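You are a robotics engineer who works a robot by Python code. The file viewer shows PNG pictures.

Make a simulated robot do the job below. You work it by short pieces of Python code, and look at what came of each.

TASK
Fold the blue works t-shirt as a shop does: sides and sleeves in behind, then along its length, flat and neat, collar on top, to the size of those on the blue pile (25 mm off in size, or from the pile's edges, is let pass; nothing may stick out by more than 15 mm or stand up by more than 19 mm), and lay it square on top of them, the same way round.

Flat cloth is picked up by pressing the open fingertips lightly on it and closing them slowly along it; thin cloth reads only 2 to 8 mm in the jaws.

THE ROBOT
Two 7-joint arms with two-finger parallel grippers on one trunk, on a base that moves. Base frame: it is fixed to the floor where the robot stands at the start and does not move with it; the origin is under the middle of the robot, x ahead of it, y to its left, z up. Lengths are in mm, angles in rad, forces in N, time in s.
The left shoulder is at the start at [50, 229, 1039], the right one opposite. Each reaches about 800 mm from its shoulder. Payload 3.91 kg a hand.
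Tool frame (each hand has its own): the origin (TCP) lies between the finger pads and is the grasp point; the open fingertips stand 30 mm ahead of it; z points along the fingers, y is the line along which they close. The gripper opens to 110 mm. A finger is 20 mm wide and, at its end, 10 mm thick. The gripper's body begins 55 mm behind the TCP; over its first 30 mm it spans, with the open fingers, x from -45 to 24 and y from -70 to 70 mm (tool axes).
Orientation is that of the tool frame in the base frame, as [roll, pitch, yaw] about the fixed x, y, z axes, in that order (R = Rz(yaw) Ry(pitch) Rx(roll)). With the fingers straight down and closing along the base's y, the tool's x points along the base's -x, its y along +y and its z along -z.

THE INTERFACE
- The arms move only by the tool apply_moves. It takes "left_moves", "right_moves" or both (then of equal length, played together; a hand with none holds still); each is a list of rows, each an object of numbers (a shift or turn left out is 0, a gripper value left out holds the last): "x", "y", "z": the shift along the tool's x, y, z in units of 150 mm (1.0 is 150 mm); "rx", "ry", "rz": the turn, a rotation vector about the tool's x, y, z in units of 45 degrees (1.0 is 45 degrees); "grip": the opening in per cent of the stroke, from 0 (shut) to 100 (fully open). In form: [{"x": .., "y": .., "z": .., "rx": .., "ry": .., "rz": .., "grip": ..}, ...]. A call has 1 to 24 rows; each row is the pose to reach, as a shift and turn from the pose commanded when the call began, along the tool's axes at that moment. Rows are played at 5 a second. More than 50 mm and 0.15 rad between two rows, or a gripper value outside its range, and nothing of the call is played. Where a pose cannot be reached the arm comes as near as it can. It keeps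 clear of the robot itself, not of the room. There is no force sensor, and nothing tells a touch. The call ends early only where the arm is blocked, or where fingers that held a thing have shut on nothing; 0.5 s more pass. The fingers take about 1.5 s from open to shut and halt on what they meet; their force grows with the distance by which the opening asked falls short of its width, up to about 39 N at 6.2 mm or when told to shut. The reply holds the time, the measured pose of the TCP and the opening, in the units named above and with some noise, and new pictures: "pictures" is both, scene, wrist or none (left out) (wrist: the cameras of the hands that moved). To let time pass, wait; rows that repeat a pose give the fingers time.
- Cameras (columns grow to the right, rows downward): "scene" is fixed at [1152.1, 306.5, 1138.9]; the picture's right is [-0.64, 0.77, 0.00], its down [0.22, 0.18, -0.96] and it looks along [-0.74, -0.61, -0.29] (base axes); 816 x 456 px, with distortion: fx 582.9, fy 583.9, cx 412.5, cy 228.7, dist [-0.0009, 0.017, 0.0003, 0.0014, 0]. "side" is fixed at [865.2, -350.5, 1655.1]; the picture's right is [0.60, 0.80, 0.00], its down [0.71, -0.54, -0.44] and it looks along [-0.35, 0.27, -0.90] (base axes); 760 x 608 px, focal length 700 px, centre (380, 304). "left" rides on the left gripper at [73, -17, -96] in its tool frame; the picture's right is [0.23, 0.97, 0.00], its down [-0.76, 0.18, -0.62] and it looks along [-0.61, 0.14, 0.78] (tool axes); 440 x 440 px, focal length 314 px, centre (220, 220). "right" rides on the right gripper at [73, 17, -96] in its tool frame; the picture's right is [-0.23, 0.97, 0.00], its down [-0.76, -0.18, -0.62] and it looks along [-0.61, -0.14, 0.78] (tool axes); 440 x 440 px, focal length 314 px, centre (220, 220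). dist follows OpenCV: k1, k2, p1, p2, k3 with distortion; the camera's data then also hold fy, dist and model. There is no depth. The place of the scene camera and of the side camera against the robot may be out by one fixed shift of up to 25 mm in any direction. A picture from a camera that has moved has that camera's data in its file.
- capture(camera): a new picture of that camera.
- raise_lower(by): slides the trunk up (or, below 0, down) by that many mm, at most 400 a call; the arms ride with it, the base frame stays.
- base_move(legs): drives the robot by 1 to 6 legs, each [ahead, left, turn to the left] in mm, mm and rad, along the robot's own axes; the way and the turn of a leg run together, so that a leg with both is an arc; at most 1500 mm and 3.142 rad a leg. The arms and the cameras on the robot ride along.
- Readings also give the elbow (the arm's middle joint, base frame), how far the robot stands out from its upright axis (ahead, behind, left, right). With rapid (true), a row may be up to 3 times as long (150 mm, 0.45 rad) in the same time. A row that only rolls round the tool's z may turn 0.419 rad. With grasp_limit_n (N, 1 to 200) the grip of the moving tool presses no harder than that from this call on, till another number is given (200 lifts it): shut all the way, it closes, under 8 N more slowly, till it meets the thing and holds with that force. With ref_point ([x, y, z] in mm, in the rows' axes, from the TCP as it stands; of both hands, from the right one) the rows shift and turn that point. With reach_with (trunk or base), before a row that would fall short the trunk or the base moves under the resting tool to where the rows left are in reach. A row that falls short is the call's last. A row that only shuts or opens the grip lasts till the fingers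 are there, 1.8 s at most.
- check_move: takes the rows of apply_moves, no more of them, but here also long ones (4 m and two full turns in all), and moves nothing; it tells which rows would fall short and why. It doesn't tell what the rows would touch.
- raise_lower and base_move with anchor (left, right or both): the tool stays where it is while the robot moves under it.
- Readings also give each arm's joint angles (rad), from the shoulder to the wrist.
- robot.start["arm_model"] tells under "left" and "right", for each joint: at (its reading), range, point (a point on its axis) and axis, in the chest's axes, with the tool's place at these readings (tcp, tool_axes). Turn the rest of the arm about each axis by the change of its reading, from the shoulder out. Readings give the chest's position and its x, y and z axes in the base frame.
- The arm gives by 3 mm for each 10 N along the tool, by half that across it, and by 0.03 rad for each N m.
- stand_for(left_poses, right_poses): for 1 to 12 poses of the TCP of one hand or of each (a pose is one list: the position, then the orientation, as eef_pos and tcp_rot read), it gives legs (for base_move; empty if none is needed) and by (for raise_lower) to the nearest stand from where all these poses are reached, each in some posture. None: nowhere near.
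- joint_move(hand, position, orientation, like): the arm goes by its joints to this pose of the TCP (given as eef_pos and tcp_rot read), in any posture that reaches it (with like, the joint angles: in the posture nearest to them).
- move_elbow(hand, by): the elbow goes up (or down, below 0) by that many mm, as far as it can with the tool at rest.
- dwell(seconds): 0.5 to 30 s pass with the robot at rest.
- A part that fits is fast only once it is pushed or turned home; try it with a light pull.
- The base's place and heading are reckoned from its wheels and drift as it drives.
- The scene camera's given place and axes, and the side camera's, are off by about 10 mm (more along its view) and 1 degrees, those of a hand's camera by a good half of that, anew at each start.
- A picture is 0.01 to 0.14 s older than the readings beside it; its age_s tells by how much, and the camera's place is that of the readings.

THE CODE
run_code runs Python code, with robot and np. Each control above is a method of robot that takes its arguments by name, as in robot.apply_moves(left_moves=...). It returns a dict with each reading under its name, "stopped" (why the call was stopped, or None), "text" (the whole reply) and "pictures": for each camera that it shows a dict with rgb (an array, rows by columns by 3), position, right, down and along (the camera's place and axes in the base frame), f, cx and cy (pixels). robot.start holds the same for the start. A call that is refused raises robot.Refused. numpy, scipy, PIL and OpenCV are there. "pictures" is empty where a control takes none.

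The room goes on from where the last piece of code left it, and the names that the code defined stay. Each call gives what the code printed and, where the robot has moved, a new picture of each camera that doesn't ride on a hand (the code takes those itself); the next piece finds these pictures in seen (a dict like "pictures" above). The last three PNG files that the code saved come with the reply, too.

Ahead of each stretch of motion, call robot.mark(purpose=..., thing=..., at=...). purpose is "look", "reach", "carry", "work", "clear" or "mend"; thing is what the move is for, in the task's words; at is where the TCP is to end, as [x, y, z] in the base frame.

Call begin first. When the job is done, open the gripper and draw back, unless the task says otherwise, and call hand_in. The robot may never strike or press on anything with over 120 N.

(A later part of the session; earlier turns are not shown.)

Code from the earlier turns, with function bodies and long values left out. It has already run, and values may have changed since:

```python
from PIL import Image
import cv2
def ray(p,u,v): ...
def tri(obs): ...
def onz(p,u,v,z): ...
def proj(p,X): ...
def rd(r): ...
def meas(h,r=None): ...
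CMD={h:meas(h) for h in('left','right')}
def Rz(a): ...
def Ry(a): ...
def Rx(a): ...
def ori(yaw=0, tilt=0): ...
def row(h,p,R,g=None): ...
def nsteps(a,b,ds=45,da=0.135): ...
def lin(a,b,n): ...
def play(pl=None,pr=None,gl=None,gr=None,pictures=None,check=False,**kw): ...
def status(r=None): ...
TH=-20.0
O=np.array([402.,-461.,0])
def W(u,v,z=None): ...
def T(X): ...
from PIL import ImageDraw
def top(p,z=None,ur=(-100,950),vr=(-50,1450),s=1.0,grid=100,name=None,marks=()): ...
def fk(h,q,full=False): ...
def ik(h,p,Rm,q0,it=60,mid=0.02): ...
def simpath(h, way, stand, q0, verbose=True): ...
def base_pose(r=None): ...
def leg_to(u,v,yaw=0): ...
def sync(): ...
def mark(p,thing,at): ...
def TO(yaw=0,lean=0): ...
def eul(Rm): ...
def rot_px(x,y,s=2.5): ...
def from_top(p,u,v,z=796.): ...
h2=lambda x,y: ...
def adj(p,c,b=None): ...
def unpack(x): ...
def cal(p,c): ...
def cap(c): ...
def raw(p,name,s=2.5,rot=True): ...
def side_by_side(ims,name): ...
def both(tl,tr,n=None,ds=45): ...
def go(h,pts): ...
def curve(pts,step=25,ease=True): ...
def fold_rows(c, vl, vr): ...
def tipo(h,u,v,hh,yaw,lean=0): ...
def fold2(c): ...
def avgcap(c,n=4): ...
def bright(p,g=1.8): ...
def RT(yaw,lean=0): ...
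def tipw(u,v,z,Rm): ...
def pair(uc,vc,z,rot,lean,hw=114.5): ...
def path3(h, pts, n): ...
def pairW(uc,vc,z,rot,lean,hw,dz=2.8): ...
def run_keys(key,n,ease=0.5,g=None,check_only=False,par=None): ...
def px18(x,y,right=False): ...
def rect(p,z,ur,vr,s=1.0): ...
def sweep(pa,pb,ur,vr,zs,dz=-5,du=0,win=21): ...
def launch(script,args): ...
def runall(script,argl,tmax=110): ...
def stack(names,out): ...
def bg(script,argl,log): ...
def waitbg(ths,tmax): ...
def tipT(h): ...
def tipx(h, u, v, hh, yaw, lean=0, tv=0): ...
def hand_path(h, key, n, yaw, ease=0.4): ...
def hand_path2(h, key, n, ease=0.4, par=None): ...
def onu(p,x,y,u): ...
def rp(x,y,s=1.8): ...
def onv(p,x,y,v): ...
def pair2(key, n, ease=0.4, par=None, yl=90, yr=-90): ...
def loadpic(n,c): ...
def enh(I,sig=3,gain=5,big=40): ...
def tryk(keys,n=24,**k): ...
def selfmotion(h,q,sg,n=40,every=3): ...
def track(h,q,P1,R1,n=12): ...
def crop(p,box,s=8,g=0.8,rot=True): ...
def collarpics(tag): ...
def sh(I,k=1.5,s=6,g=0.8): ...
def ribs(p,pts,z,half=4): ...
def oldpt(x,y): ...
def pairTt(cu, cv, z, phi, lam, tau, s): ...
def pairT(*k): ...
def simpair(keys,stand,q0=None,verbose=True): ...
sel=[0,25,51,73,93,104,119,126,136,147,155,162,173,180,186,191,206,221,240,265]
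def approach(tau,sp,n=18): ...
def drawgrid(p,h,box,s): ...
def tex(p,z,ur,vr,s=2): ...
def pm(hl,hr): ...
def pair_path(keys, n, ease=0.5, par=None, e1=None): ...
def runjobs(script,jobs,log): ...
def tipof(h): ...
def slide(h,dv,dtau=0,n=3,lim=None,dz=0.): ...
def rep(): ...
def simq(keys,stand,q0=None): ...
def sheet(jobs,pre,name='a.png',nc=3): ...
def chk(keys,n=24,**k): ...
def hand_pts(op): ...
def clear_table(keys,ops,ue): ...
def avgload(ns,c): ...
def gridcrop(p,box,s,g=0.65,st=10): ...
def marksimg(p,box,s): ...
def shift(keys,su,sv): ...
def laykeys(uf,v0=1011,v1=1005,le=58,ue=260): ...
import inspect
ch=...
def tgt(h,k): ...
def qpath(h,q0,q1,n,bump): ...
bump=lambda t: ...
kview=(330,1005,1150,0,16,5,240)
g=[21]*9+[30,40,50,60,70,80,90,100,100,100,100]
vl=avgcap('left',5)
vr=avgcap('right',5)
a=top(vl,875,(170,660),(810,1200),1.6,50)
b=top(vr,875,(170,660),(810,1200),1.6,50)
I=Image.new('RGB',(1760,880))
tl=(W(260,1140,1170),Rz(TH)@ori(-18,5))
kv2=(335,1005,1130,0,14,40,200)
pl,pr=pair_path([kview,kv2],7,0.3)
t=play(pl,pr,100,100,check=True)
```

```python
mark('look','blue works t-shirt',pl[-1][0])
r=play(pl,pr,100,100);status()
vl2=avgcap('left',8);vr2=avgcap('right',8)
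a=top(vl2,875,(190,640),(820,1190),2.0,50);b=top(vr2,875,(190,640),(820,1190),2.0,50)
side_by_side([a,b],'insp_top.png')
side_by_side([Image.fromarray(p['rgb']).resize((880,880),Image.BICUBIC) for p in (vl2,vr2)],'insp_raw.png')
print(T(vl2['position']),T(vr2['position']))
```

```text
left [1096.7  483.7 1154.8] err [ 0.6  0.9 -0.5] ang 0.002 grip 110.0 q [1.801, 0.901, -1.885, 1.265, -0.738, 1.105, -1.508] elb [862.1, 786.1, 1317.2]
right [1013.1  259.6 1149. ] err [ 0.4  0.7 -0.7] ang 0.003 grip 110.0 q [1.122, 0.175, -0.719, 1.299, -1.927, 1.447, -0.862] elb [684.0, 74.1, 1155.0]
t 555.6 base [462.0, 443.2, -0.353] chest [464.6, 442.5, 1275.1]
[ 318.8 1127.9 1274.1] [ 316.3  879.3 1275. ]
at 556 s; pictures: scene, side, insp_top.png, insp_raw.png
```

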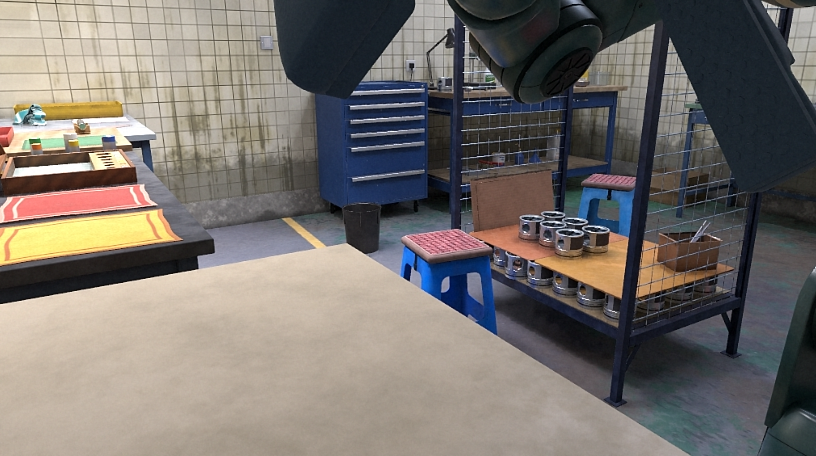

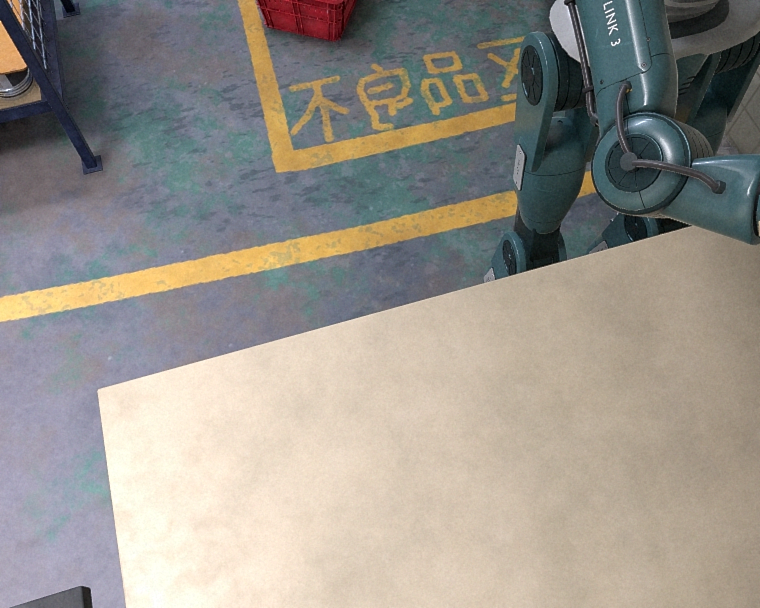

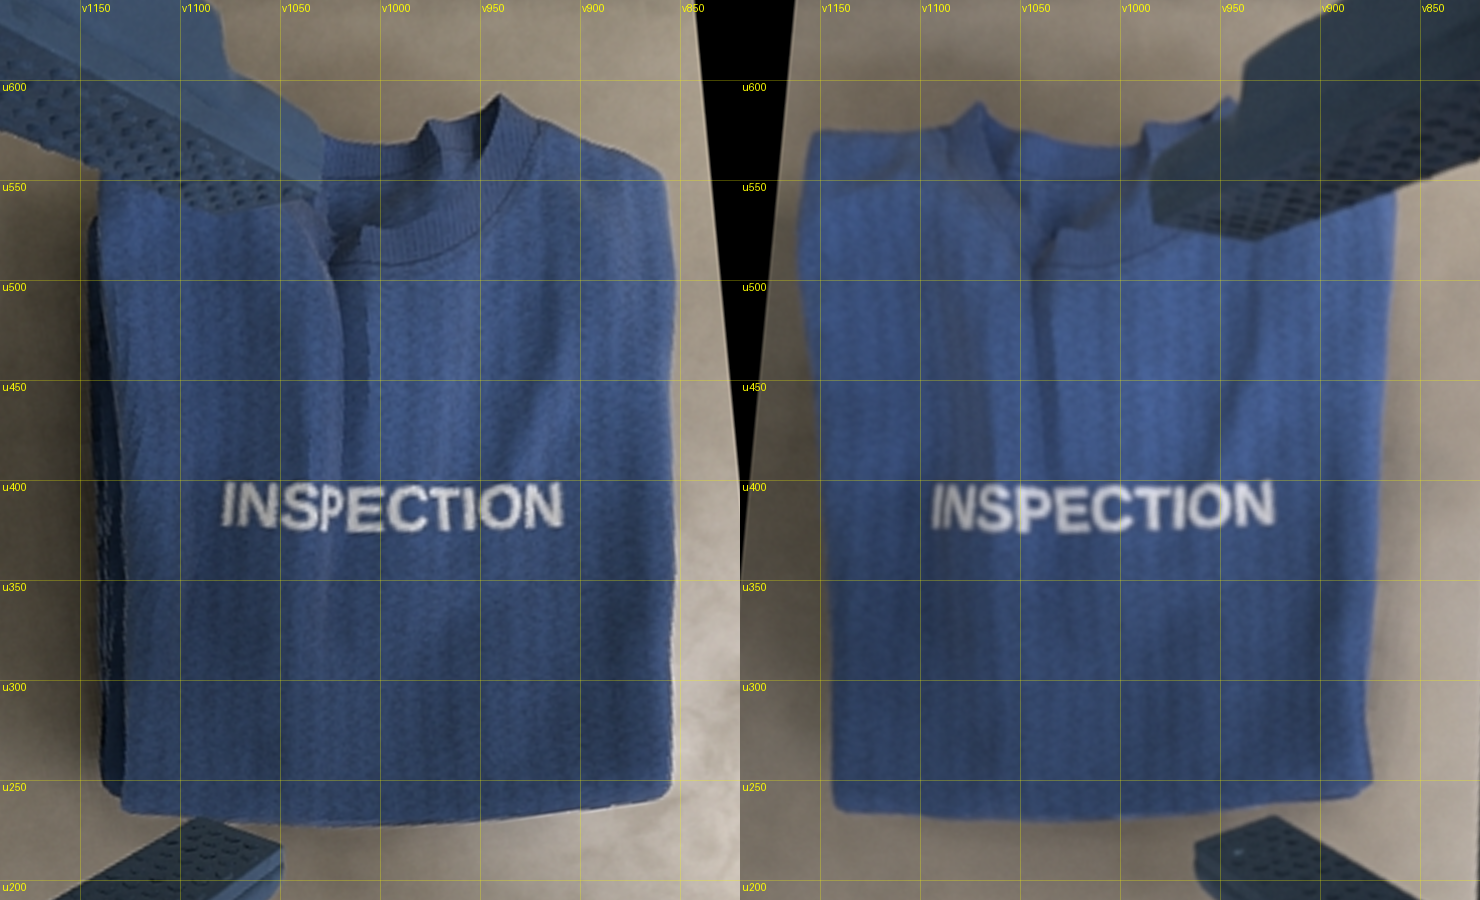

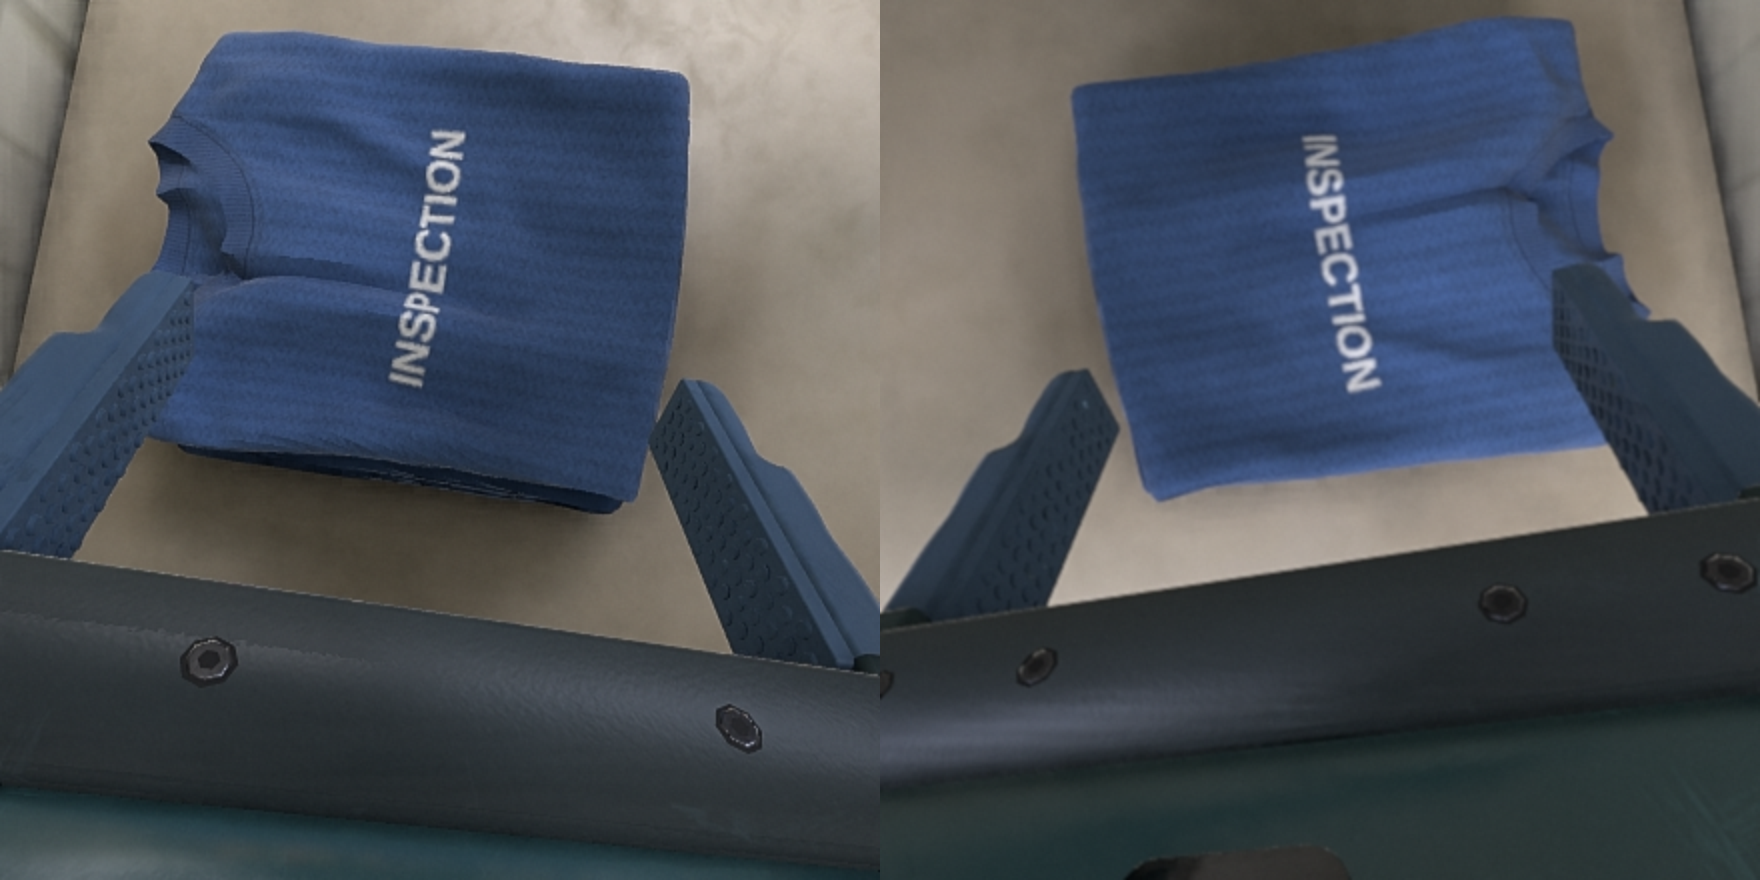

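```python
from scipy import ndimage as ndi
vl2=avgcap('left',24);vr2=avgcap('right',24)
def rect(p,z,ur,vr,s=1.0,du=0):
    us=np.arange(ur[1],ur[0],-1/s);vs=np.arange(vr[1],vr[0],-1/s);V,U=np.meshgrid(vs,us)
    X=(Rz(TH)@np.stack([U.ravel()+du,V.ravel(),np.full(U.size,float(z))])).T+O
    uv=proj(p,X);g=p['rgb'].astype('f4').mean(2)
    return cv2.remap(g,uv[:,0].reshape(U.shape).astype('f4'),uv[:,1].reshape(U.shape).astype('f4'),cv2.INTER_CUBIC)
def bpass(a,s1,s2): 
    a=np.log(np.maximum(a,1));return ndi.gaussian_filter(a,s1)-ndi.gaussian_filter(a,s2)
def ncc_patch(p,q,u,v,hu,hv,zs,dus=(0,),s1=1.2,s2=6):
    best=[]
    m=int(2*s2)
    for du in dus:
        for z in zs:
            A=bpass(rect(p,z,(u-hu-m,u+hu+m),(v-hv-m,v+hv+m)),s1,s2)[m:-m,m:-m];B=bpass(rect(q,z,(u-hu-m,u+hu+m),(v-hv-m,v+hv+m),du=du),s1,s2)[m:-m,m:-m]
            A=A-A.mean();B=B-B.mean();best.append((float((A*B).sum()/np.sqrt((A*A).sum()*(B*B).sum())),z,du))
    return max(best)
a=top(vl2,803,(60,800),(700,1300),1.2,50);b=top(vr2,803,(60,800),(700,1300),1.2,50)
def enh(I):
    x=np.array(I).astype('f4').mean(2);y=bpass(x,1.2,14);return Image.fromarray(np.clip(128+y*3500,0,255).astype('u1')).convert('RGB')
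side_by_side([enh(top(vl2,803,(60,800),(700,1300),1.2,0)),enh(top(vr2,803,(60,800),(700,1300),1.2,0))],'tab.png')
side_by_side([a,b],'tab2.png')
for v in (1080,1060,1040,1020,1000,980,960,940,922):
    print(v,ncc_patch(vl2,vr2,386,v,16,12,np.arange(870,915,1.),(-2,-1,0,1,2)))
```

```text
1080 (0.7746681571006775, np.float64(899.0), -1)
1060 (0.8123499155044556, np.float64(906.0), -1)
1040 (0.7063184976577759, np.float64(909.0), -1)
1020 (0.9026713371276855, np.float64(899.0), 0)
1000 (0.9677974581718445, np.float64(902.0), 0)
980 (0.8984838724136353, np.float64(899.0), 0)
960 (0.9568176865577698, np.float64(898.0), 0)
940 (0.9092410206794739, np.float64(898.0), 1)
922 (0.9808447957038879, np.float64(897.0), 1)
at 556 s; pictures: tab.png, tab2.png
```

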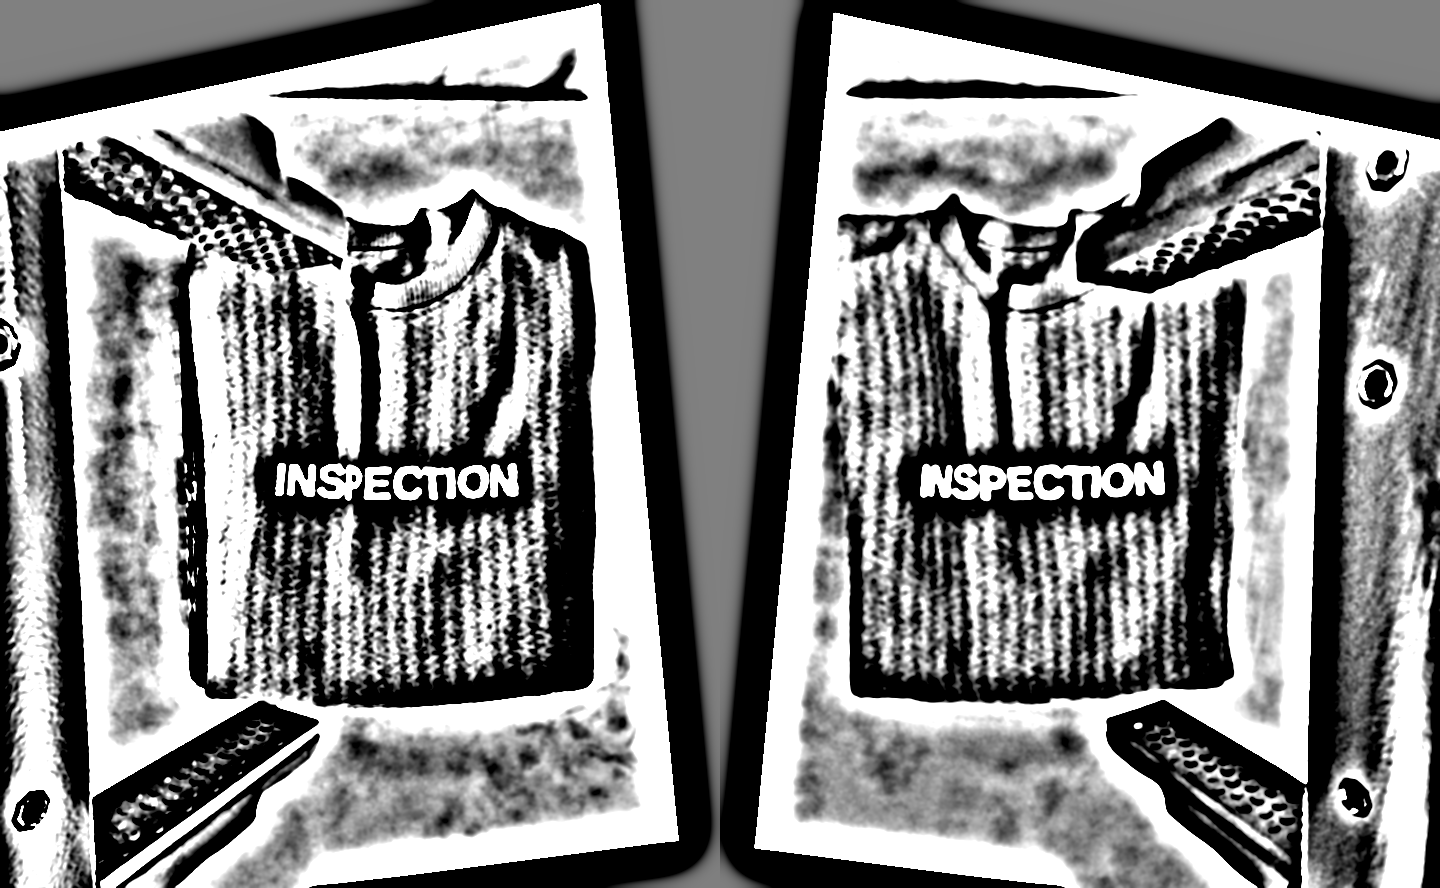

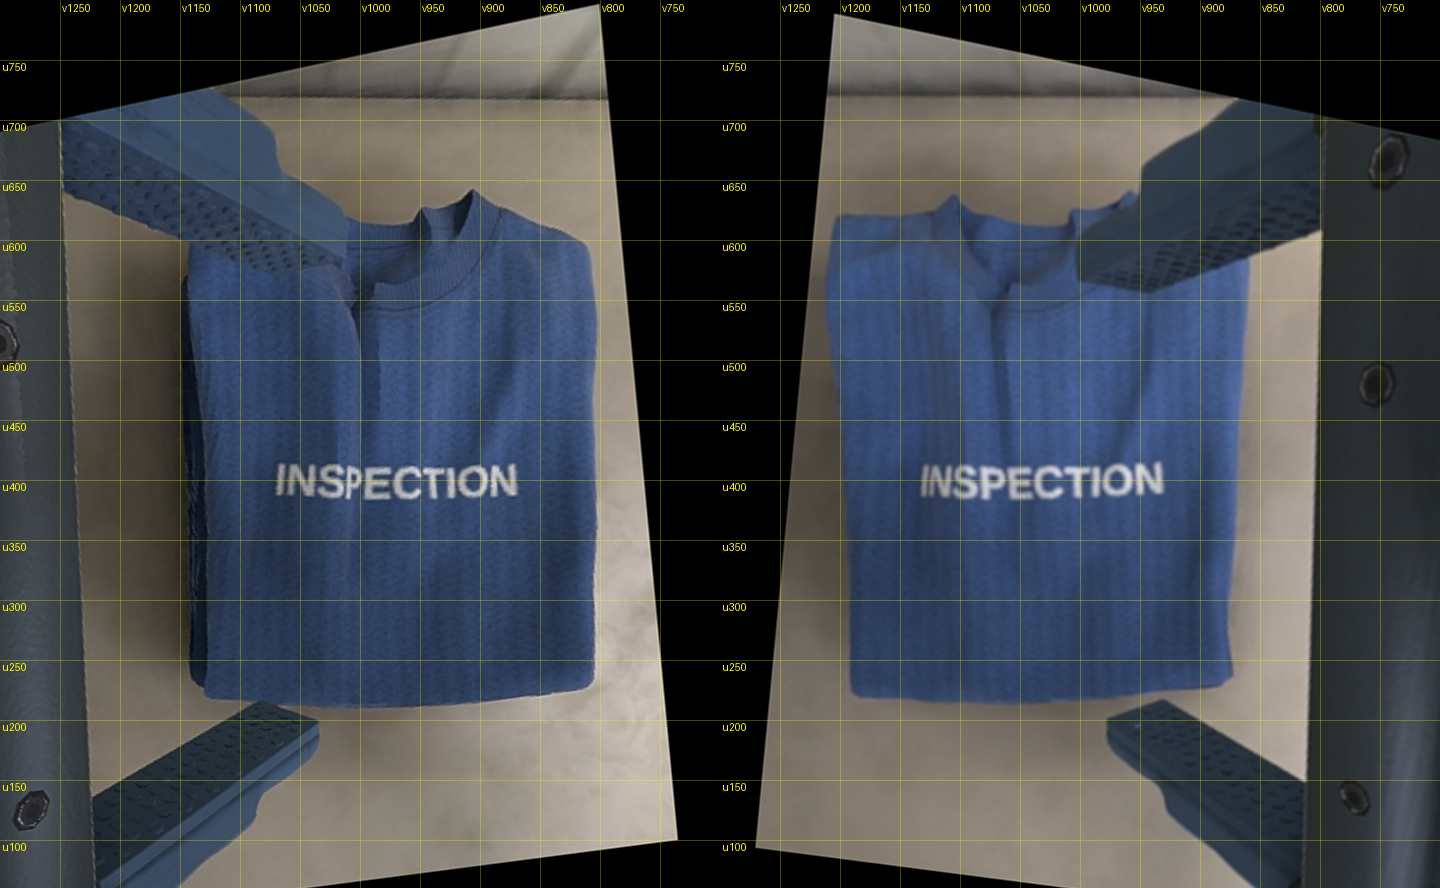

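```python
for (u,v,hu,hv) in ((150,1000,25,25),(160,990,20,30),(670,1000,18,40),(675,980,18,30),(675,1020,18,30)):
    print(u,v,ncc_patch(vl2,vr2,u,v,hu,hv,np.arange(780,840,1.),(-4,-2,0,2,4),1.5,7))
zs=np.arange(865,935,1.);ur=(200,620);vr_=(840,1170)
def sweep(p,q,zs,ur,vr_,win=7,s1=1.0,s2=4.5):
    C=[]
    for z in zs:
        A=bpass(rect(p,z,ur,vr_),s1,s2);best=None
        for du in(-1,0,1):
            B=bpass(rect(q,z,ur,vr_,du=du),s1,s2)
            f=lambda x: ndi.gaussian_filter(x,(win*1.4,win*0.7))
            # local contrast normalisation
            An=A/np.sqrt(ndi.gaussian_filter(A*A,3)+1e-5);Bn=B/np.sqrt(ndi.gaussian_filter(B*B,3)+1e-5)
            cc=f(An*Bn)/np.sqrt(f(An*An)*f(Bn*Bn)+1e-9)
            best=cc if best is None else np.maximum(best,cc)
        C.append(best)
    return np.array(C)
C=sweep(vl2,vr2,zs,ur,vr_)
Z=zs[C.argmax(0)];Q=C.max(0)
def showZ(Z,Q,lo,hi,ur,vr_,name,qmin=0.35):
    im=cv2.applyColorMap(np.clip((Z-lo)/(hi-lo)*255,0,255).astype('u1'),cv2.COLORMAP_TURBO)[:,:,::-1].copy();im[Q<qmin]=40
    I=Image.fromarray(im).resize((im.shape[1]*2,im.shape[0]*2),Image.NEAREST);d=ImageDraw.Draw(I)
    for u in range(250,600,25):
        for v in range(875,1150,25):
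            i=ur[1]-u;j=vr_[1]-v
            if Q[i,j]>qmin: d.text((j*2-8,i*2-5),'%d'%Z[i,j],fill=(0,0,0))
    for u in range(250,620,50): d.text((0,(ur[1]-u)*2-5),'u%d'%u,fill=(255,255,255))
    for v in range(850,1170,50): d.text(((vr_[1]-v)*2-10,0),'v%d'%v,fill=(255,255,255))
    if name: I.save(name)
    return I
side_by_side([showZ(Z,Q,875,925,ur,vr_,None),top(vl2,898,ur,vr_,2.0,50),top(vr2,898,ur,vr_,2.0,50)],'z.png')
```

```text
150 1000 (0.4857640266418457, np.float64(821.0), 4)
160 990 (0.08543781191110611, np.float64(823.0), 4)
670 1000 (0.9468533396720886, np.float64(836.0), 0)
675 980 (0.9536234736442566, np.float64(830.0), 0)
675 1020 (0.9531359672546387, np.float64(837.0), 0)
at 556 s; pictures: z.png
```

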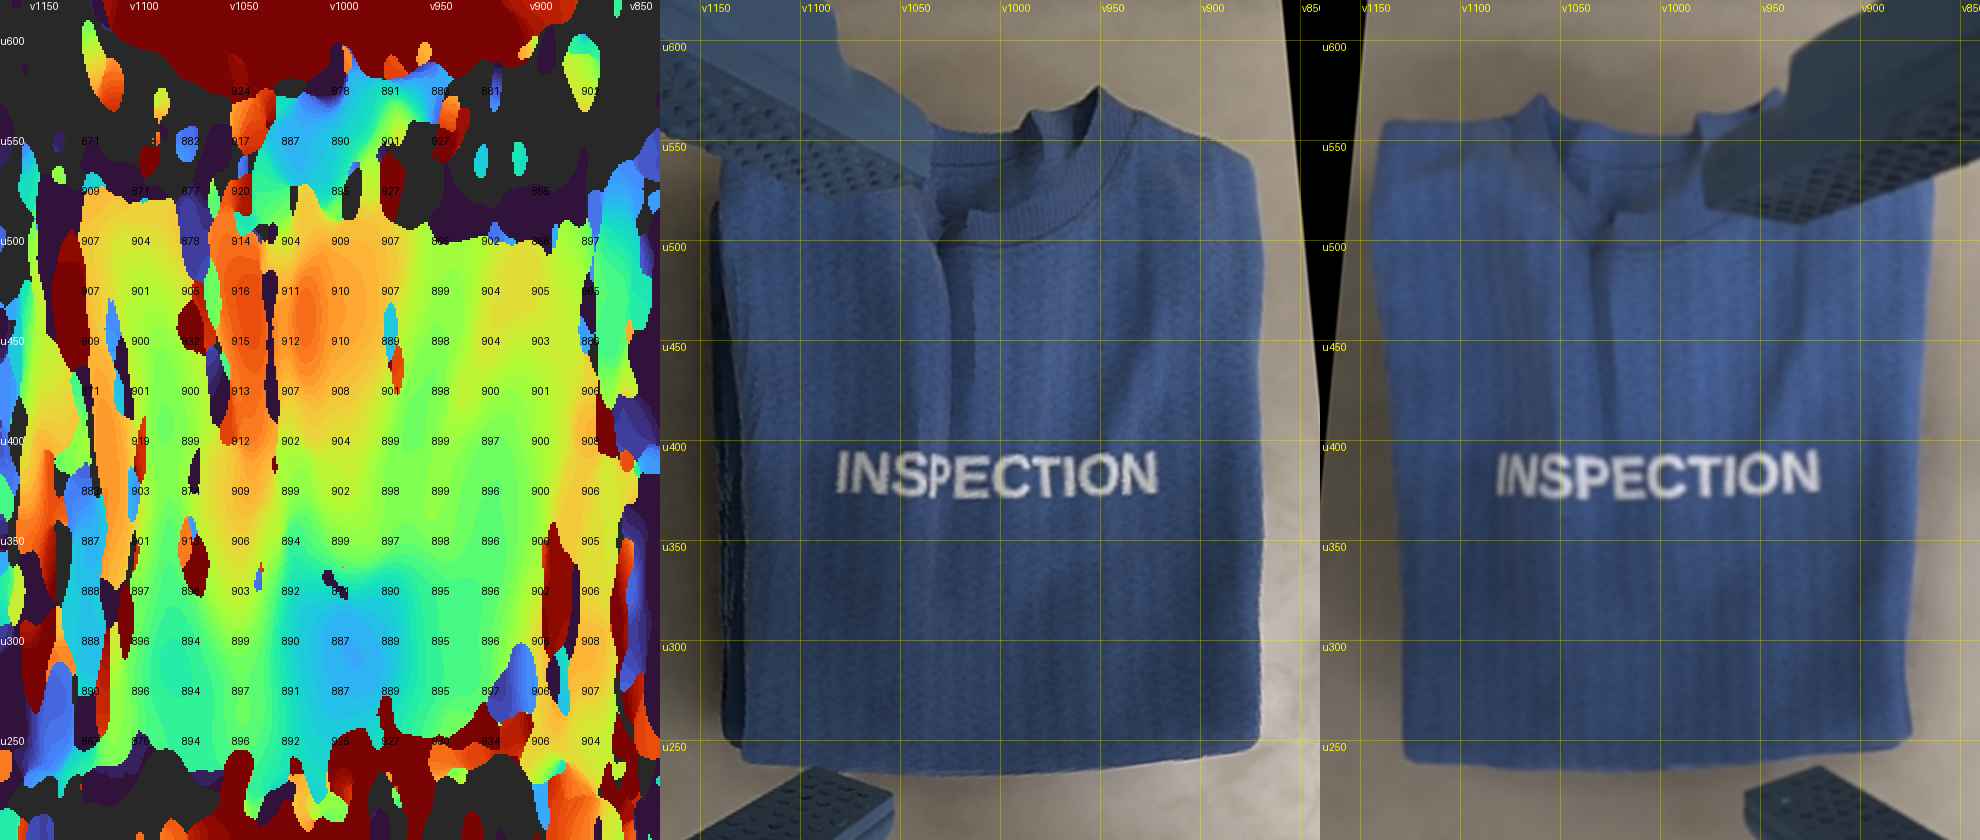

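```python
def tabmask(p,z,ur,vr):
    I=np.array(top(p,z,ur,vr,1.0,0)).astype(int)
    m=(I[...,0]>I[...,2]+8)&(I.sum(2)>200)
    return ndi.binary_erosion(m,iterations=5,border_value=1)
def mb(p,z,ur,vr,du=0):
    g=np.log(np.maximum(rect(p,z,ur,vr,du=du),1));m=tabmask(p,z,ur,vr).astype('f4')
    f=lambda s: ndi.gaussian_filter(g*m,s)/np.maximum(ndi.gaussian_filter(m,s),1e-3)
    return (f(1.5)-f(6)),ndi.binary_erosion(m>0,iterations=6)
def tabz(p,q,ur,vr,zs=np.arange(790,835,1.)):
    out=[]
    for du in(-4,-2,0,2,4):
        for z in zs:
            A,ma=mb(p,z,ur,vr);B,mb_=mb(q,z,ur,vr,du);m=ma&mb_
            if m.sum()<300: continue
            a=A[m]-A[m].mean();b=B[m]-B[m].mean();out.append((round(float((a*b).sum()/np.sqrt((a*a).sum()*(b*b).sum())),2),z,du,int(m.sum())))
    return sorted(out)[::-1][:3]
print('near',tabz(vl2,vr2,(90,205),(920,1090)))
print('far',tabz(vl2,vr2,(620,705),(900,1110)))
print('LL',tabz(vl,vl2,(120,520),(1150,1240)))
print('RR',tabz(vr,vr2,(120,520),(780,865)))
C2=sweep(vl,vr2,zs,ur,vr_,win=6);C3=sweep(vl2,vr,zs,ur,vr_,win=6)
side_by_side([showZ(zs[c_.argmax(0)],c_.max(0),875,925,ur,vr_,None) for c_ in (C2,C3)],'z2.png')
side_by_side([top(p,898,(470,600),(1020,1170),5.0,25) for p in (vl,vr2)],'lsh.png')
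side_by_side([top(p,898,(470,600),(850,1000),5.0,25) for p in (vl2,vr)],'rsh.png')
```

```text
near [(0.69, np.float64(819.0), 4, 10643), (0.69, np.float64(818.0), 4, 10557), (0.68, np.float64(820.0), 4, 10693)]
far [(0.76, np.float64(833.0), 0, 6893), (0.76, np.float64(832.0), 0, 6948), (0.76, np.float64(831.0), 0, 7003)]
LL [(0.68, np.float64(823.0), 2, 7349), (0.67, np.float64(827.0), 2, 7203), (0.67, np.float64(826.0), 2, 7234)]
RR [(0.63, np.float64(804.0), 2, 10198), (0.63, np.float64(803.0), 2, 10202), (0.63, np.float64(802.0), 2, 10217)]
at 556 s; pictures: z2.png, lsh.png, rsh.png
```

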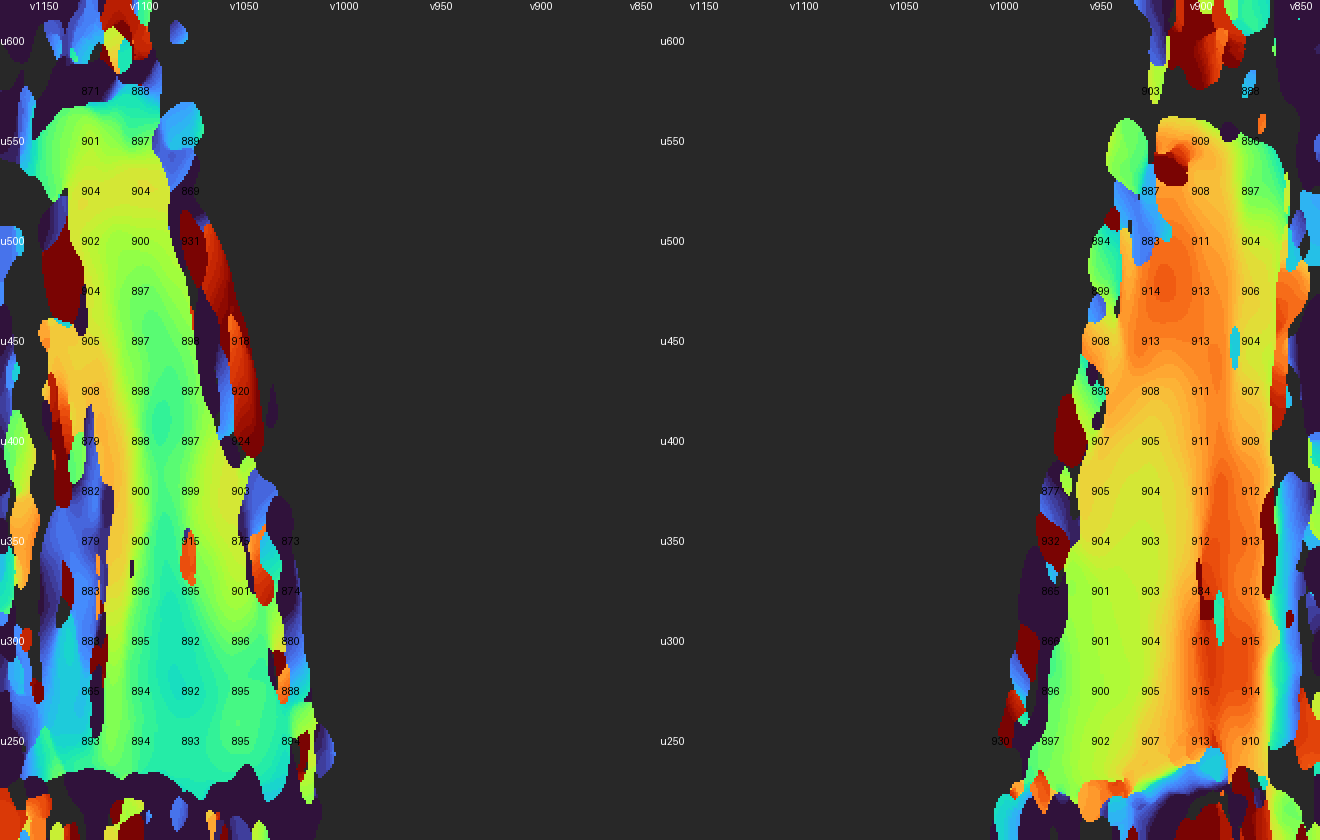

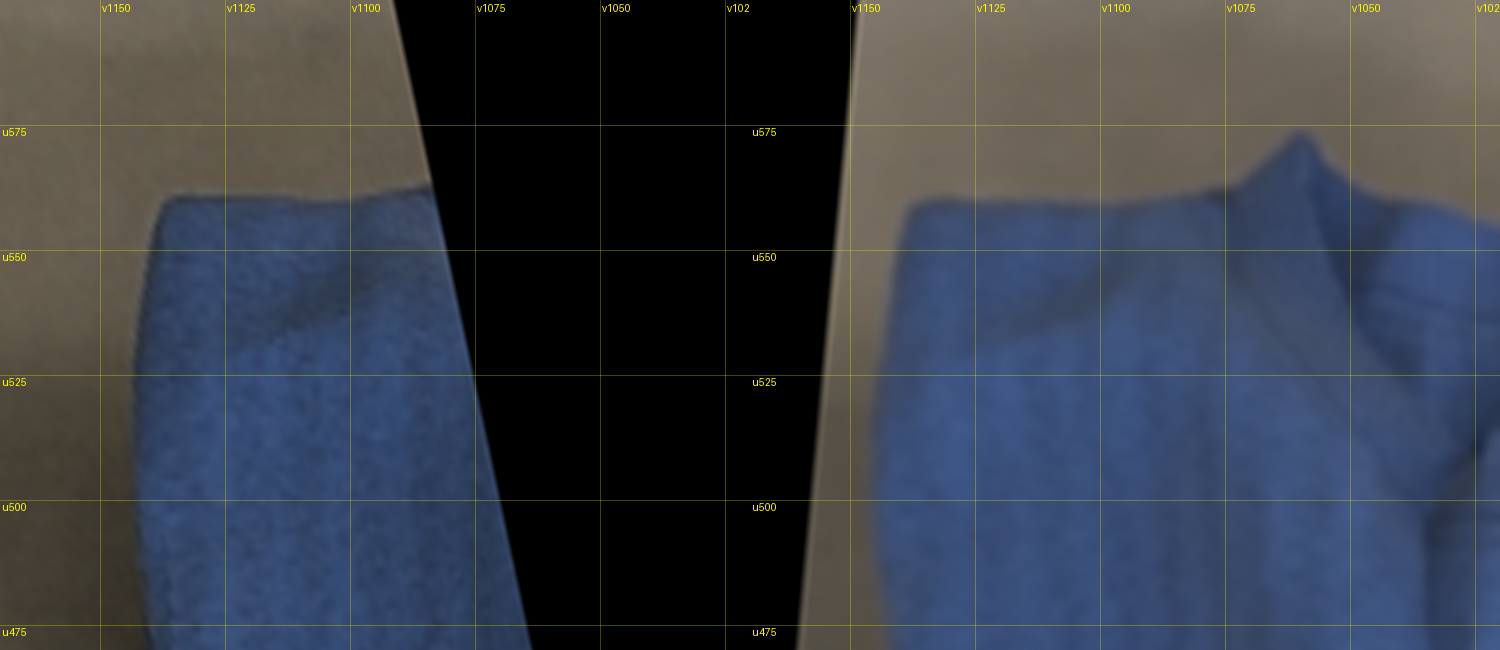

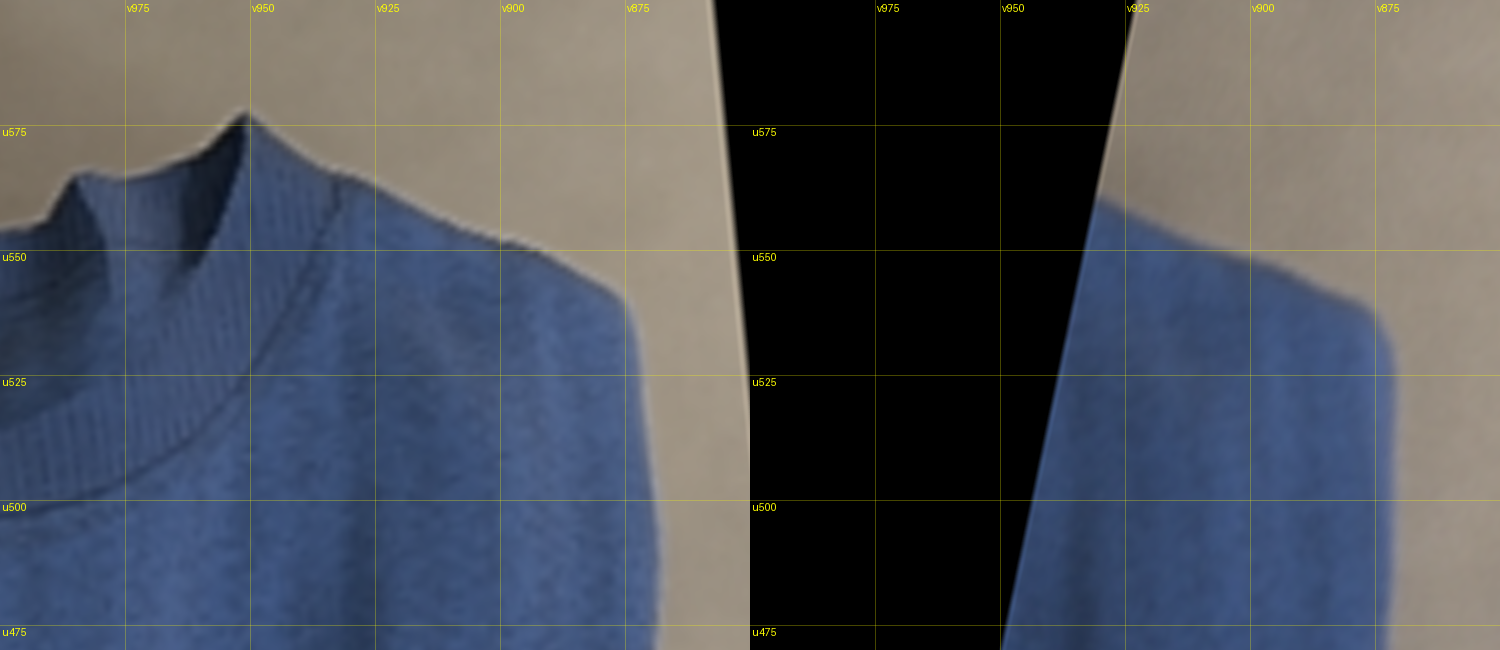

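```python
mark('look','collar of the blue works t-shirt',CMD['left'][0])
r=play([CMD['left']],[CMD['right']],15,15)
vl3=avgcap('left',24);vr3=avgcap('right',24)
ur2=(400,610)
C4=sweep(vl3,vr3,zs,ur2,vr_,win=4)
Z4=zs[C4.argmax(0)];Q4=C4.max(0)
def showZ2(Z,Q,lo,hi,ur,vr_,s=4,qmin=0.35,st=15):
    im=cv2.applyColorMap(np.clip((Z-lo)/(hi-lo)*255,0,255).astype('u1'),cv2.COLORMAP_TURBO)[:,:,::-1].copy();im[Q<qmin]=40
    I=Image.fromarray(im).resize((im.shape[1]*s,im.shape[0]*s),Image.NEAREST);d=ImageDraw.Draw(I)
    for u in range(ur[0]+10,ur[1],st):
        d.text((0,(ur[1]-u)*s-5),'u%d'%u,fill=(255,255,255))
        for v in range(vr_[0]+15,vr_[1]-10,10):
            i=ur[1]-u;j=vr_[1]-v
            if Q[i,j]>qmin: d.text((j*s-8,i*s-5),'%d'%Z[i,j],fill=(0,0,0))
    for v in range(vr_[0]+10,vr_[1],25): d.text(((vr_[1]-v)*s-10,0),'v%d'%v,fill=(255,255,255))
    return I
showZ2(Z4,Q4,875,925,ur2,vr_).save('z3.png')
side_by_side([top(p,905,(420,600),(920,1110),4.5,25) for p in (vl3,vr3)],'col.png')
```

```text
at 557 s; pictures: scene, side, z3.png, col.png
```

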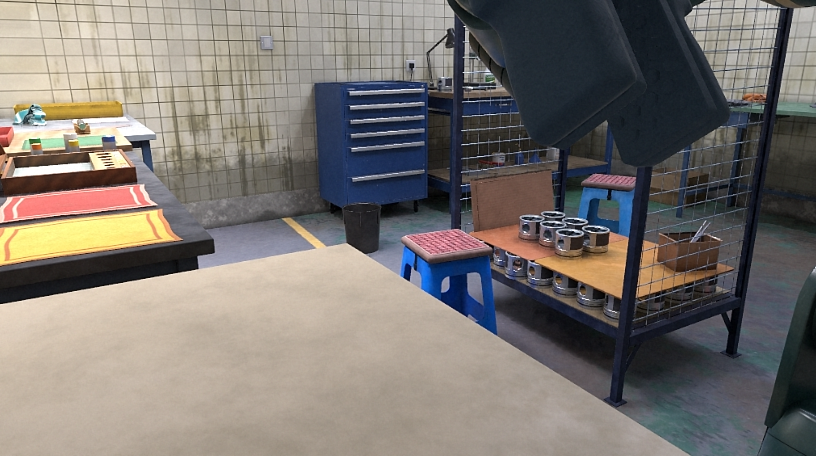

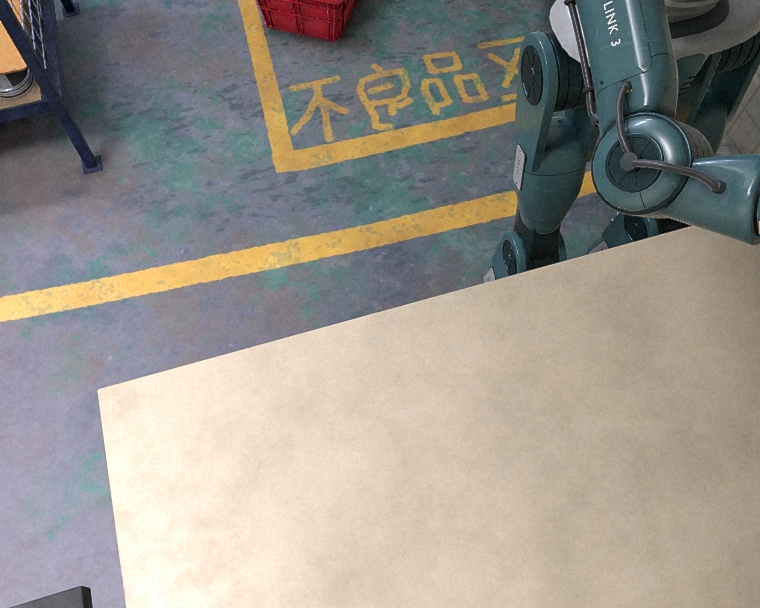

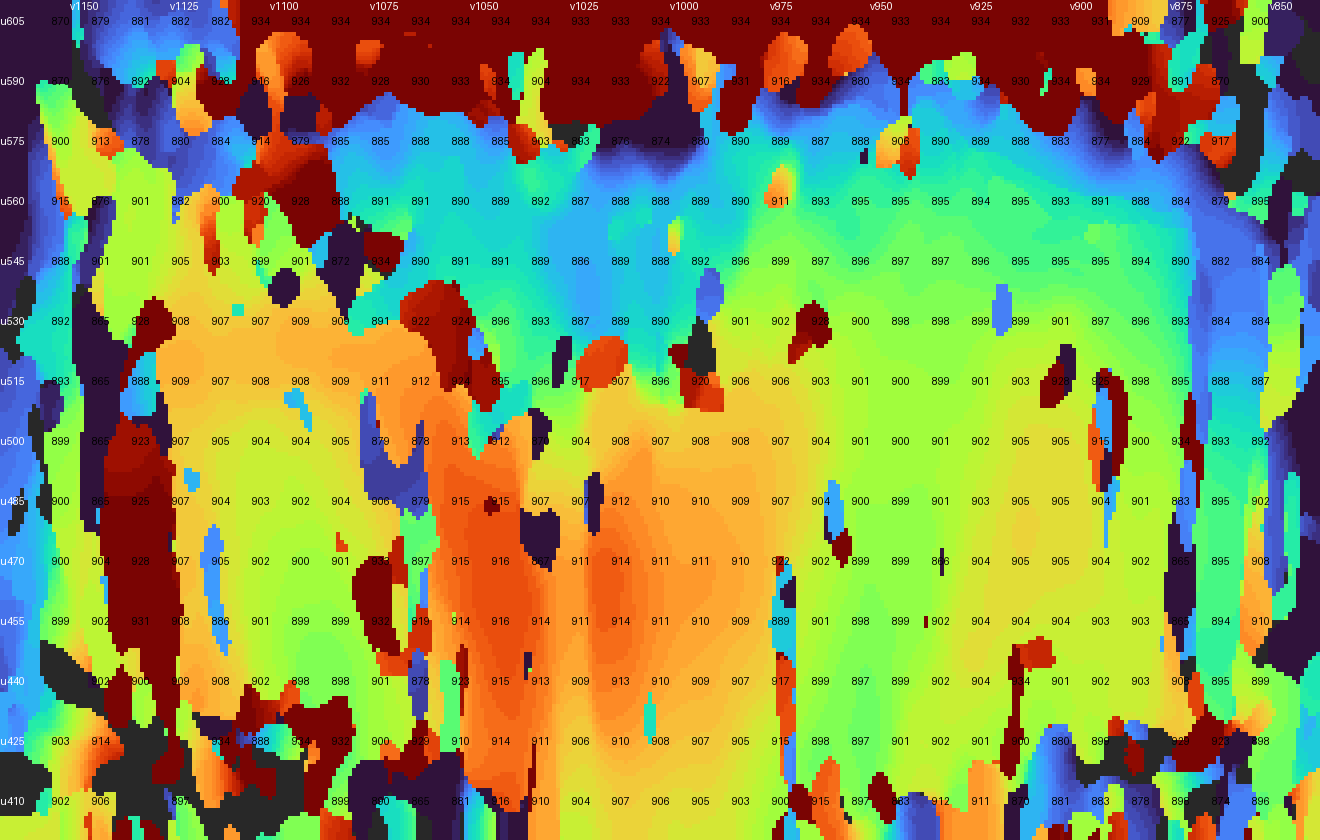

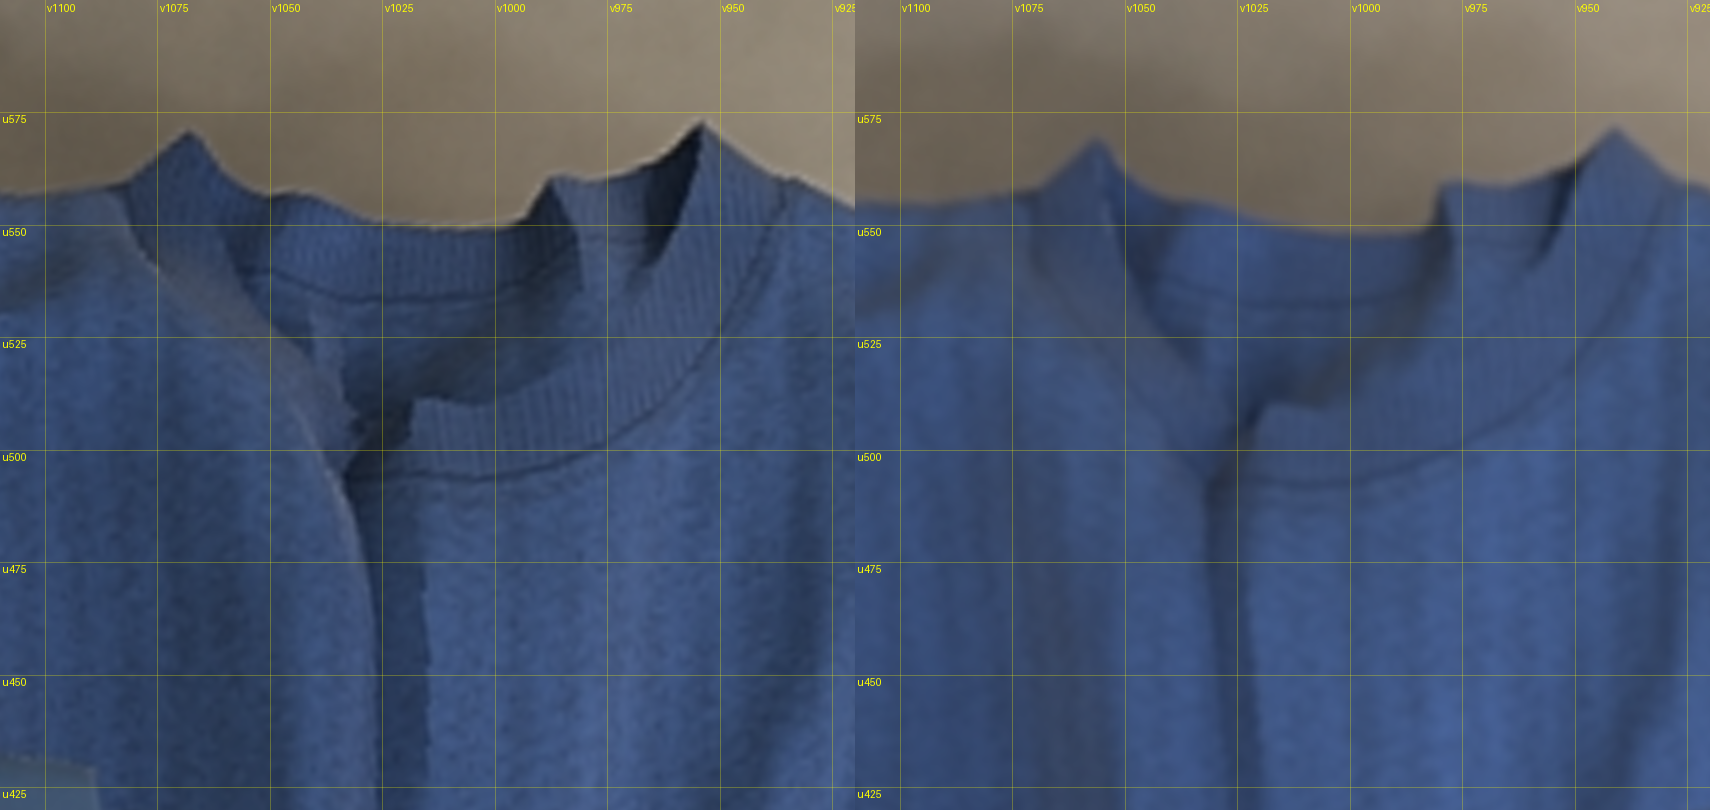

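```python
import os,glob
pics={}
def isp(x): return isinstance(x,dict) and 'rgb' in x and 'position' in x
for k,v in list(globals().items()):
    if isp(v): pics[k]=v
    elif isinstance(v,dict):
        for k2,v2 in v.items():
            if isp(v2): pics['%s[%r]'%(k,k2)]=v2
    elif isinstance(v,(list,tuple)):
        for i,v2 in enumerate(v[:20]):
            if isp(v2): pics['%s[%d]'%(k,i)]=v2
sel=[]
for k,p in pics.items():
    X=W(410,1005,857);uv=proj(p,X[None])[0];dd=(X-p['position'])@p['along']
    if p['rgb'].shape[0]==440 and dd>0 and 20<uv[0]<420 and 20<uv[1]<330:
        sel.append(k);print(k,np.round(T(p['position'])),np.round(uv))
print(len(pics));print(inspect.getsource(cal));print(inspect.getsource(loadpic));print(sorted(glob.glob('*.np*'))[:80],sorted(glob.glob('*.pk*'))[:80])
```

```text
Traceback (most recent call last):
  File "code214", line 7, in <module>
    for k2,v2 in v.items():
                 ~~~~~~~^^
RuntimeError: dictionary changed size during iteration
at 557 s; pictures: none, as the robot has not moved
```

```python
def listpics():
    out={}
    for k,v in list(globals().items()):
        if k in('pics',): continue
        if isp(v): out[k]=v
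        elif isinstance(v,dict):
            for k2,v2 in list(v.items()):
                if isp(v2): out['%s[%r]'%(k,k2)]=v2
        elif isinstance(v,(list,tuple)):
            for i,v2 in enumerate(v[:20]):
                if isp(v2): out['%s[%d]'%(k,i)]=v2
    return out
pics=listpics();sel=[]
for k,p in pics.items():
    X=W(410,1005,857);uv=proj(p,X[None])[0];dd=(X-p['position'])@p['along']
    if p['rgb'].shape[0]==440 and dd>0 and 20<uv[0]<420 and 20<uv[1]<330:
        sel.append(k);print(k,np.round(T(p['position'])),np.round(uv))
print(len(pics)); print(sorted(glob.glob('*.np*'))[:80],sorted(glob.glob('*.pk*'))[:80])
```

```text
v["S['left3']"] [ 222.  608. 1255.] [255. 227.]
v['L1'] [-148.  559. 1339.] [268. 190.]
v['l8'] [ 277.  683. 1063.] [ 32. 309.]
v['l9'] [ 239.  547. 1354.] [188. 243.]
v['l14'] [ 167. 1174. 1246.] [138. 171.]
v['r14'] [ 167.  860. 1254.] [287. 167.]
v['l21'] [ 307.  687. 1079.] [ 67. 298.]
v['l24'] [ 320.  699. 1409.] [369. 234.]
v['l25'] [ 266.  665. 1152.] [240. 280.]
v['r39'] [188. -69. 894.] [211. 280.]
v['r42'] [286. -48. 893.] [233. 284.]
v['r43'] [206. -67. 900.] [217. 282.]
v['l'] [  94. 1105.  954.] [142. 209.]
v['r_'] [ 86. 898. 949.] [304. 204.]
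v['l47'] [ 231.  642. 1465.] [255. 188.]
v['vl2'] [ 319. 1128. 1274.] [198. 138.]
v['vr2'] [ 316.  879. 1275.] [245. 135.]
v['vl3'] [ 319. 1128. 1274.] [198. 138.]
v['vr3'] [ 316.  879. 1275.] [245. 135.]
S['left3'] [ 222.  608. 1255.] [255. 227.]
L1 [-148.  559. 1339.] [268. 190.]
l8 [ 277.  683. 1063.] [ 32. 309.]
l9 [ 239.  547. 1354.] [188. 243.]
l14 [ 167. 1174. 1246.] [138. 171.]
r14 [ 167.  860. 1254.] [287. 167.]
l21 [ 307.  687. 1079.] [ 67. 298.]
l24 [ 320.  699. 1409.] [369. 234.]
l25 [ 266.  665. 1152.] [240. 280.]
r39 [188. -69. 894.] [211. 280.]
r42 [286. -48. 893.] [233. 284.]
r43 [206. -67. 900.] [217. 282.]
l [  94. 1105.  954.] [142. 209.]
r_ [ 86. 898. 949.] [304. 204.]
l47 [ 231.  642. 1465.] [255. 188.]
vl2 [ 319. 1128. 1274.] [198. 138.]
vr2 [ 316.  879. 1275.] [245. 135.]
vl3 [ 319. 1128. 1274.] [198. 138.]
vr3 [ 316.  879. 1275.] [245. 135.]
280
[] ['D_25_13_0.15_0.006.pk', 'D_25_13_0.15_0.02.pk', 'D_25_17_0.15_0.02.pk', 'D_42_13_0.15_0.006.pk', 'D_42_16_0.15_0.012.pk', 'D_50_13_0.15_0.006.pk', 'D_50_16_0.15_0.012.pk', 'D_58_13_0.15_0.006.pk', 'D_58_16_0.15_0.012.pk', 'D_66_13_0.15_0.006.pk', 'D_66_16_0.15_0.012.pk', 'D_75_13_0.15_0.006.pk', 'D_75_13_0.15_0.02.pk', 'D_75_17_0.15_0.02.pk', 'E_14_69_13_0.15_0.006.pk', 'E_14_69_16_0.15_0.012.pk', 'E_30_69_13_0.15_0.006.pk', 'E_30_69_16_0.15_0.012.pk', 'E_30_86_13_0.15_0.006.pk', 'E_30_86_16_0.15_0.012.pk', 'F_60_86_13_0.02_0.006.pk', 'F_60_86_13_0.15_0.006.pk', 'F_60_86_16_0.005_0.02.pk', 'F_60_86_17_0.02_0.004.pk', 'F_60_86_17_1_0.003.pk', 'F_60_86_20_0.02_0.02.pk', 'F_60_86_20_0.15_0.003.pk', 'F_60_86_22_1_0.002.pk']
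at 557 s; pictures: none, as the robot has not moved
```

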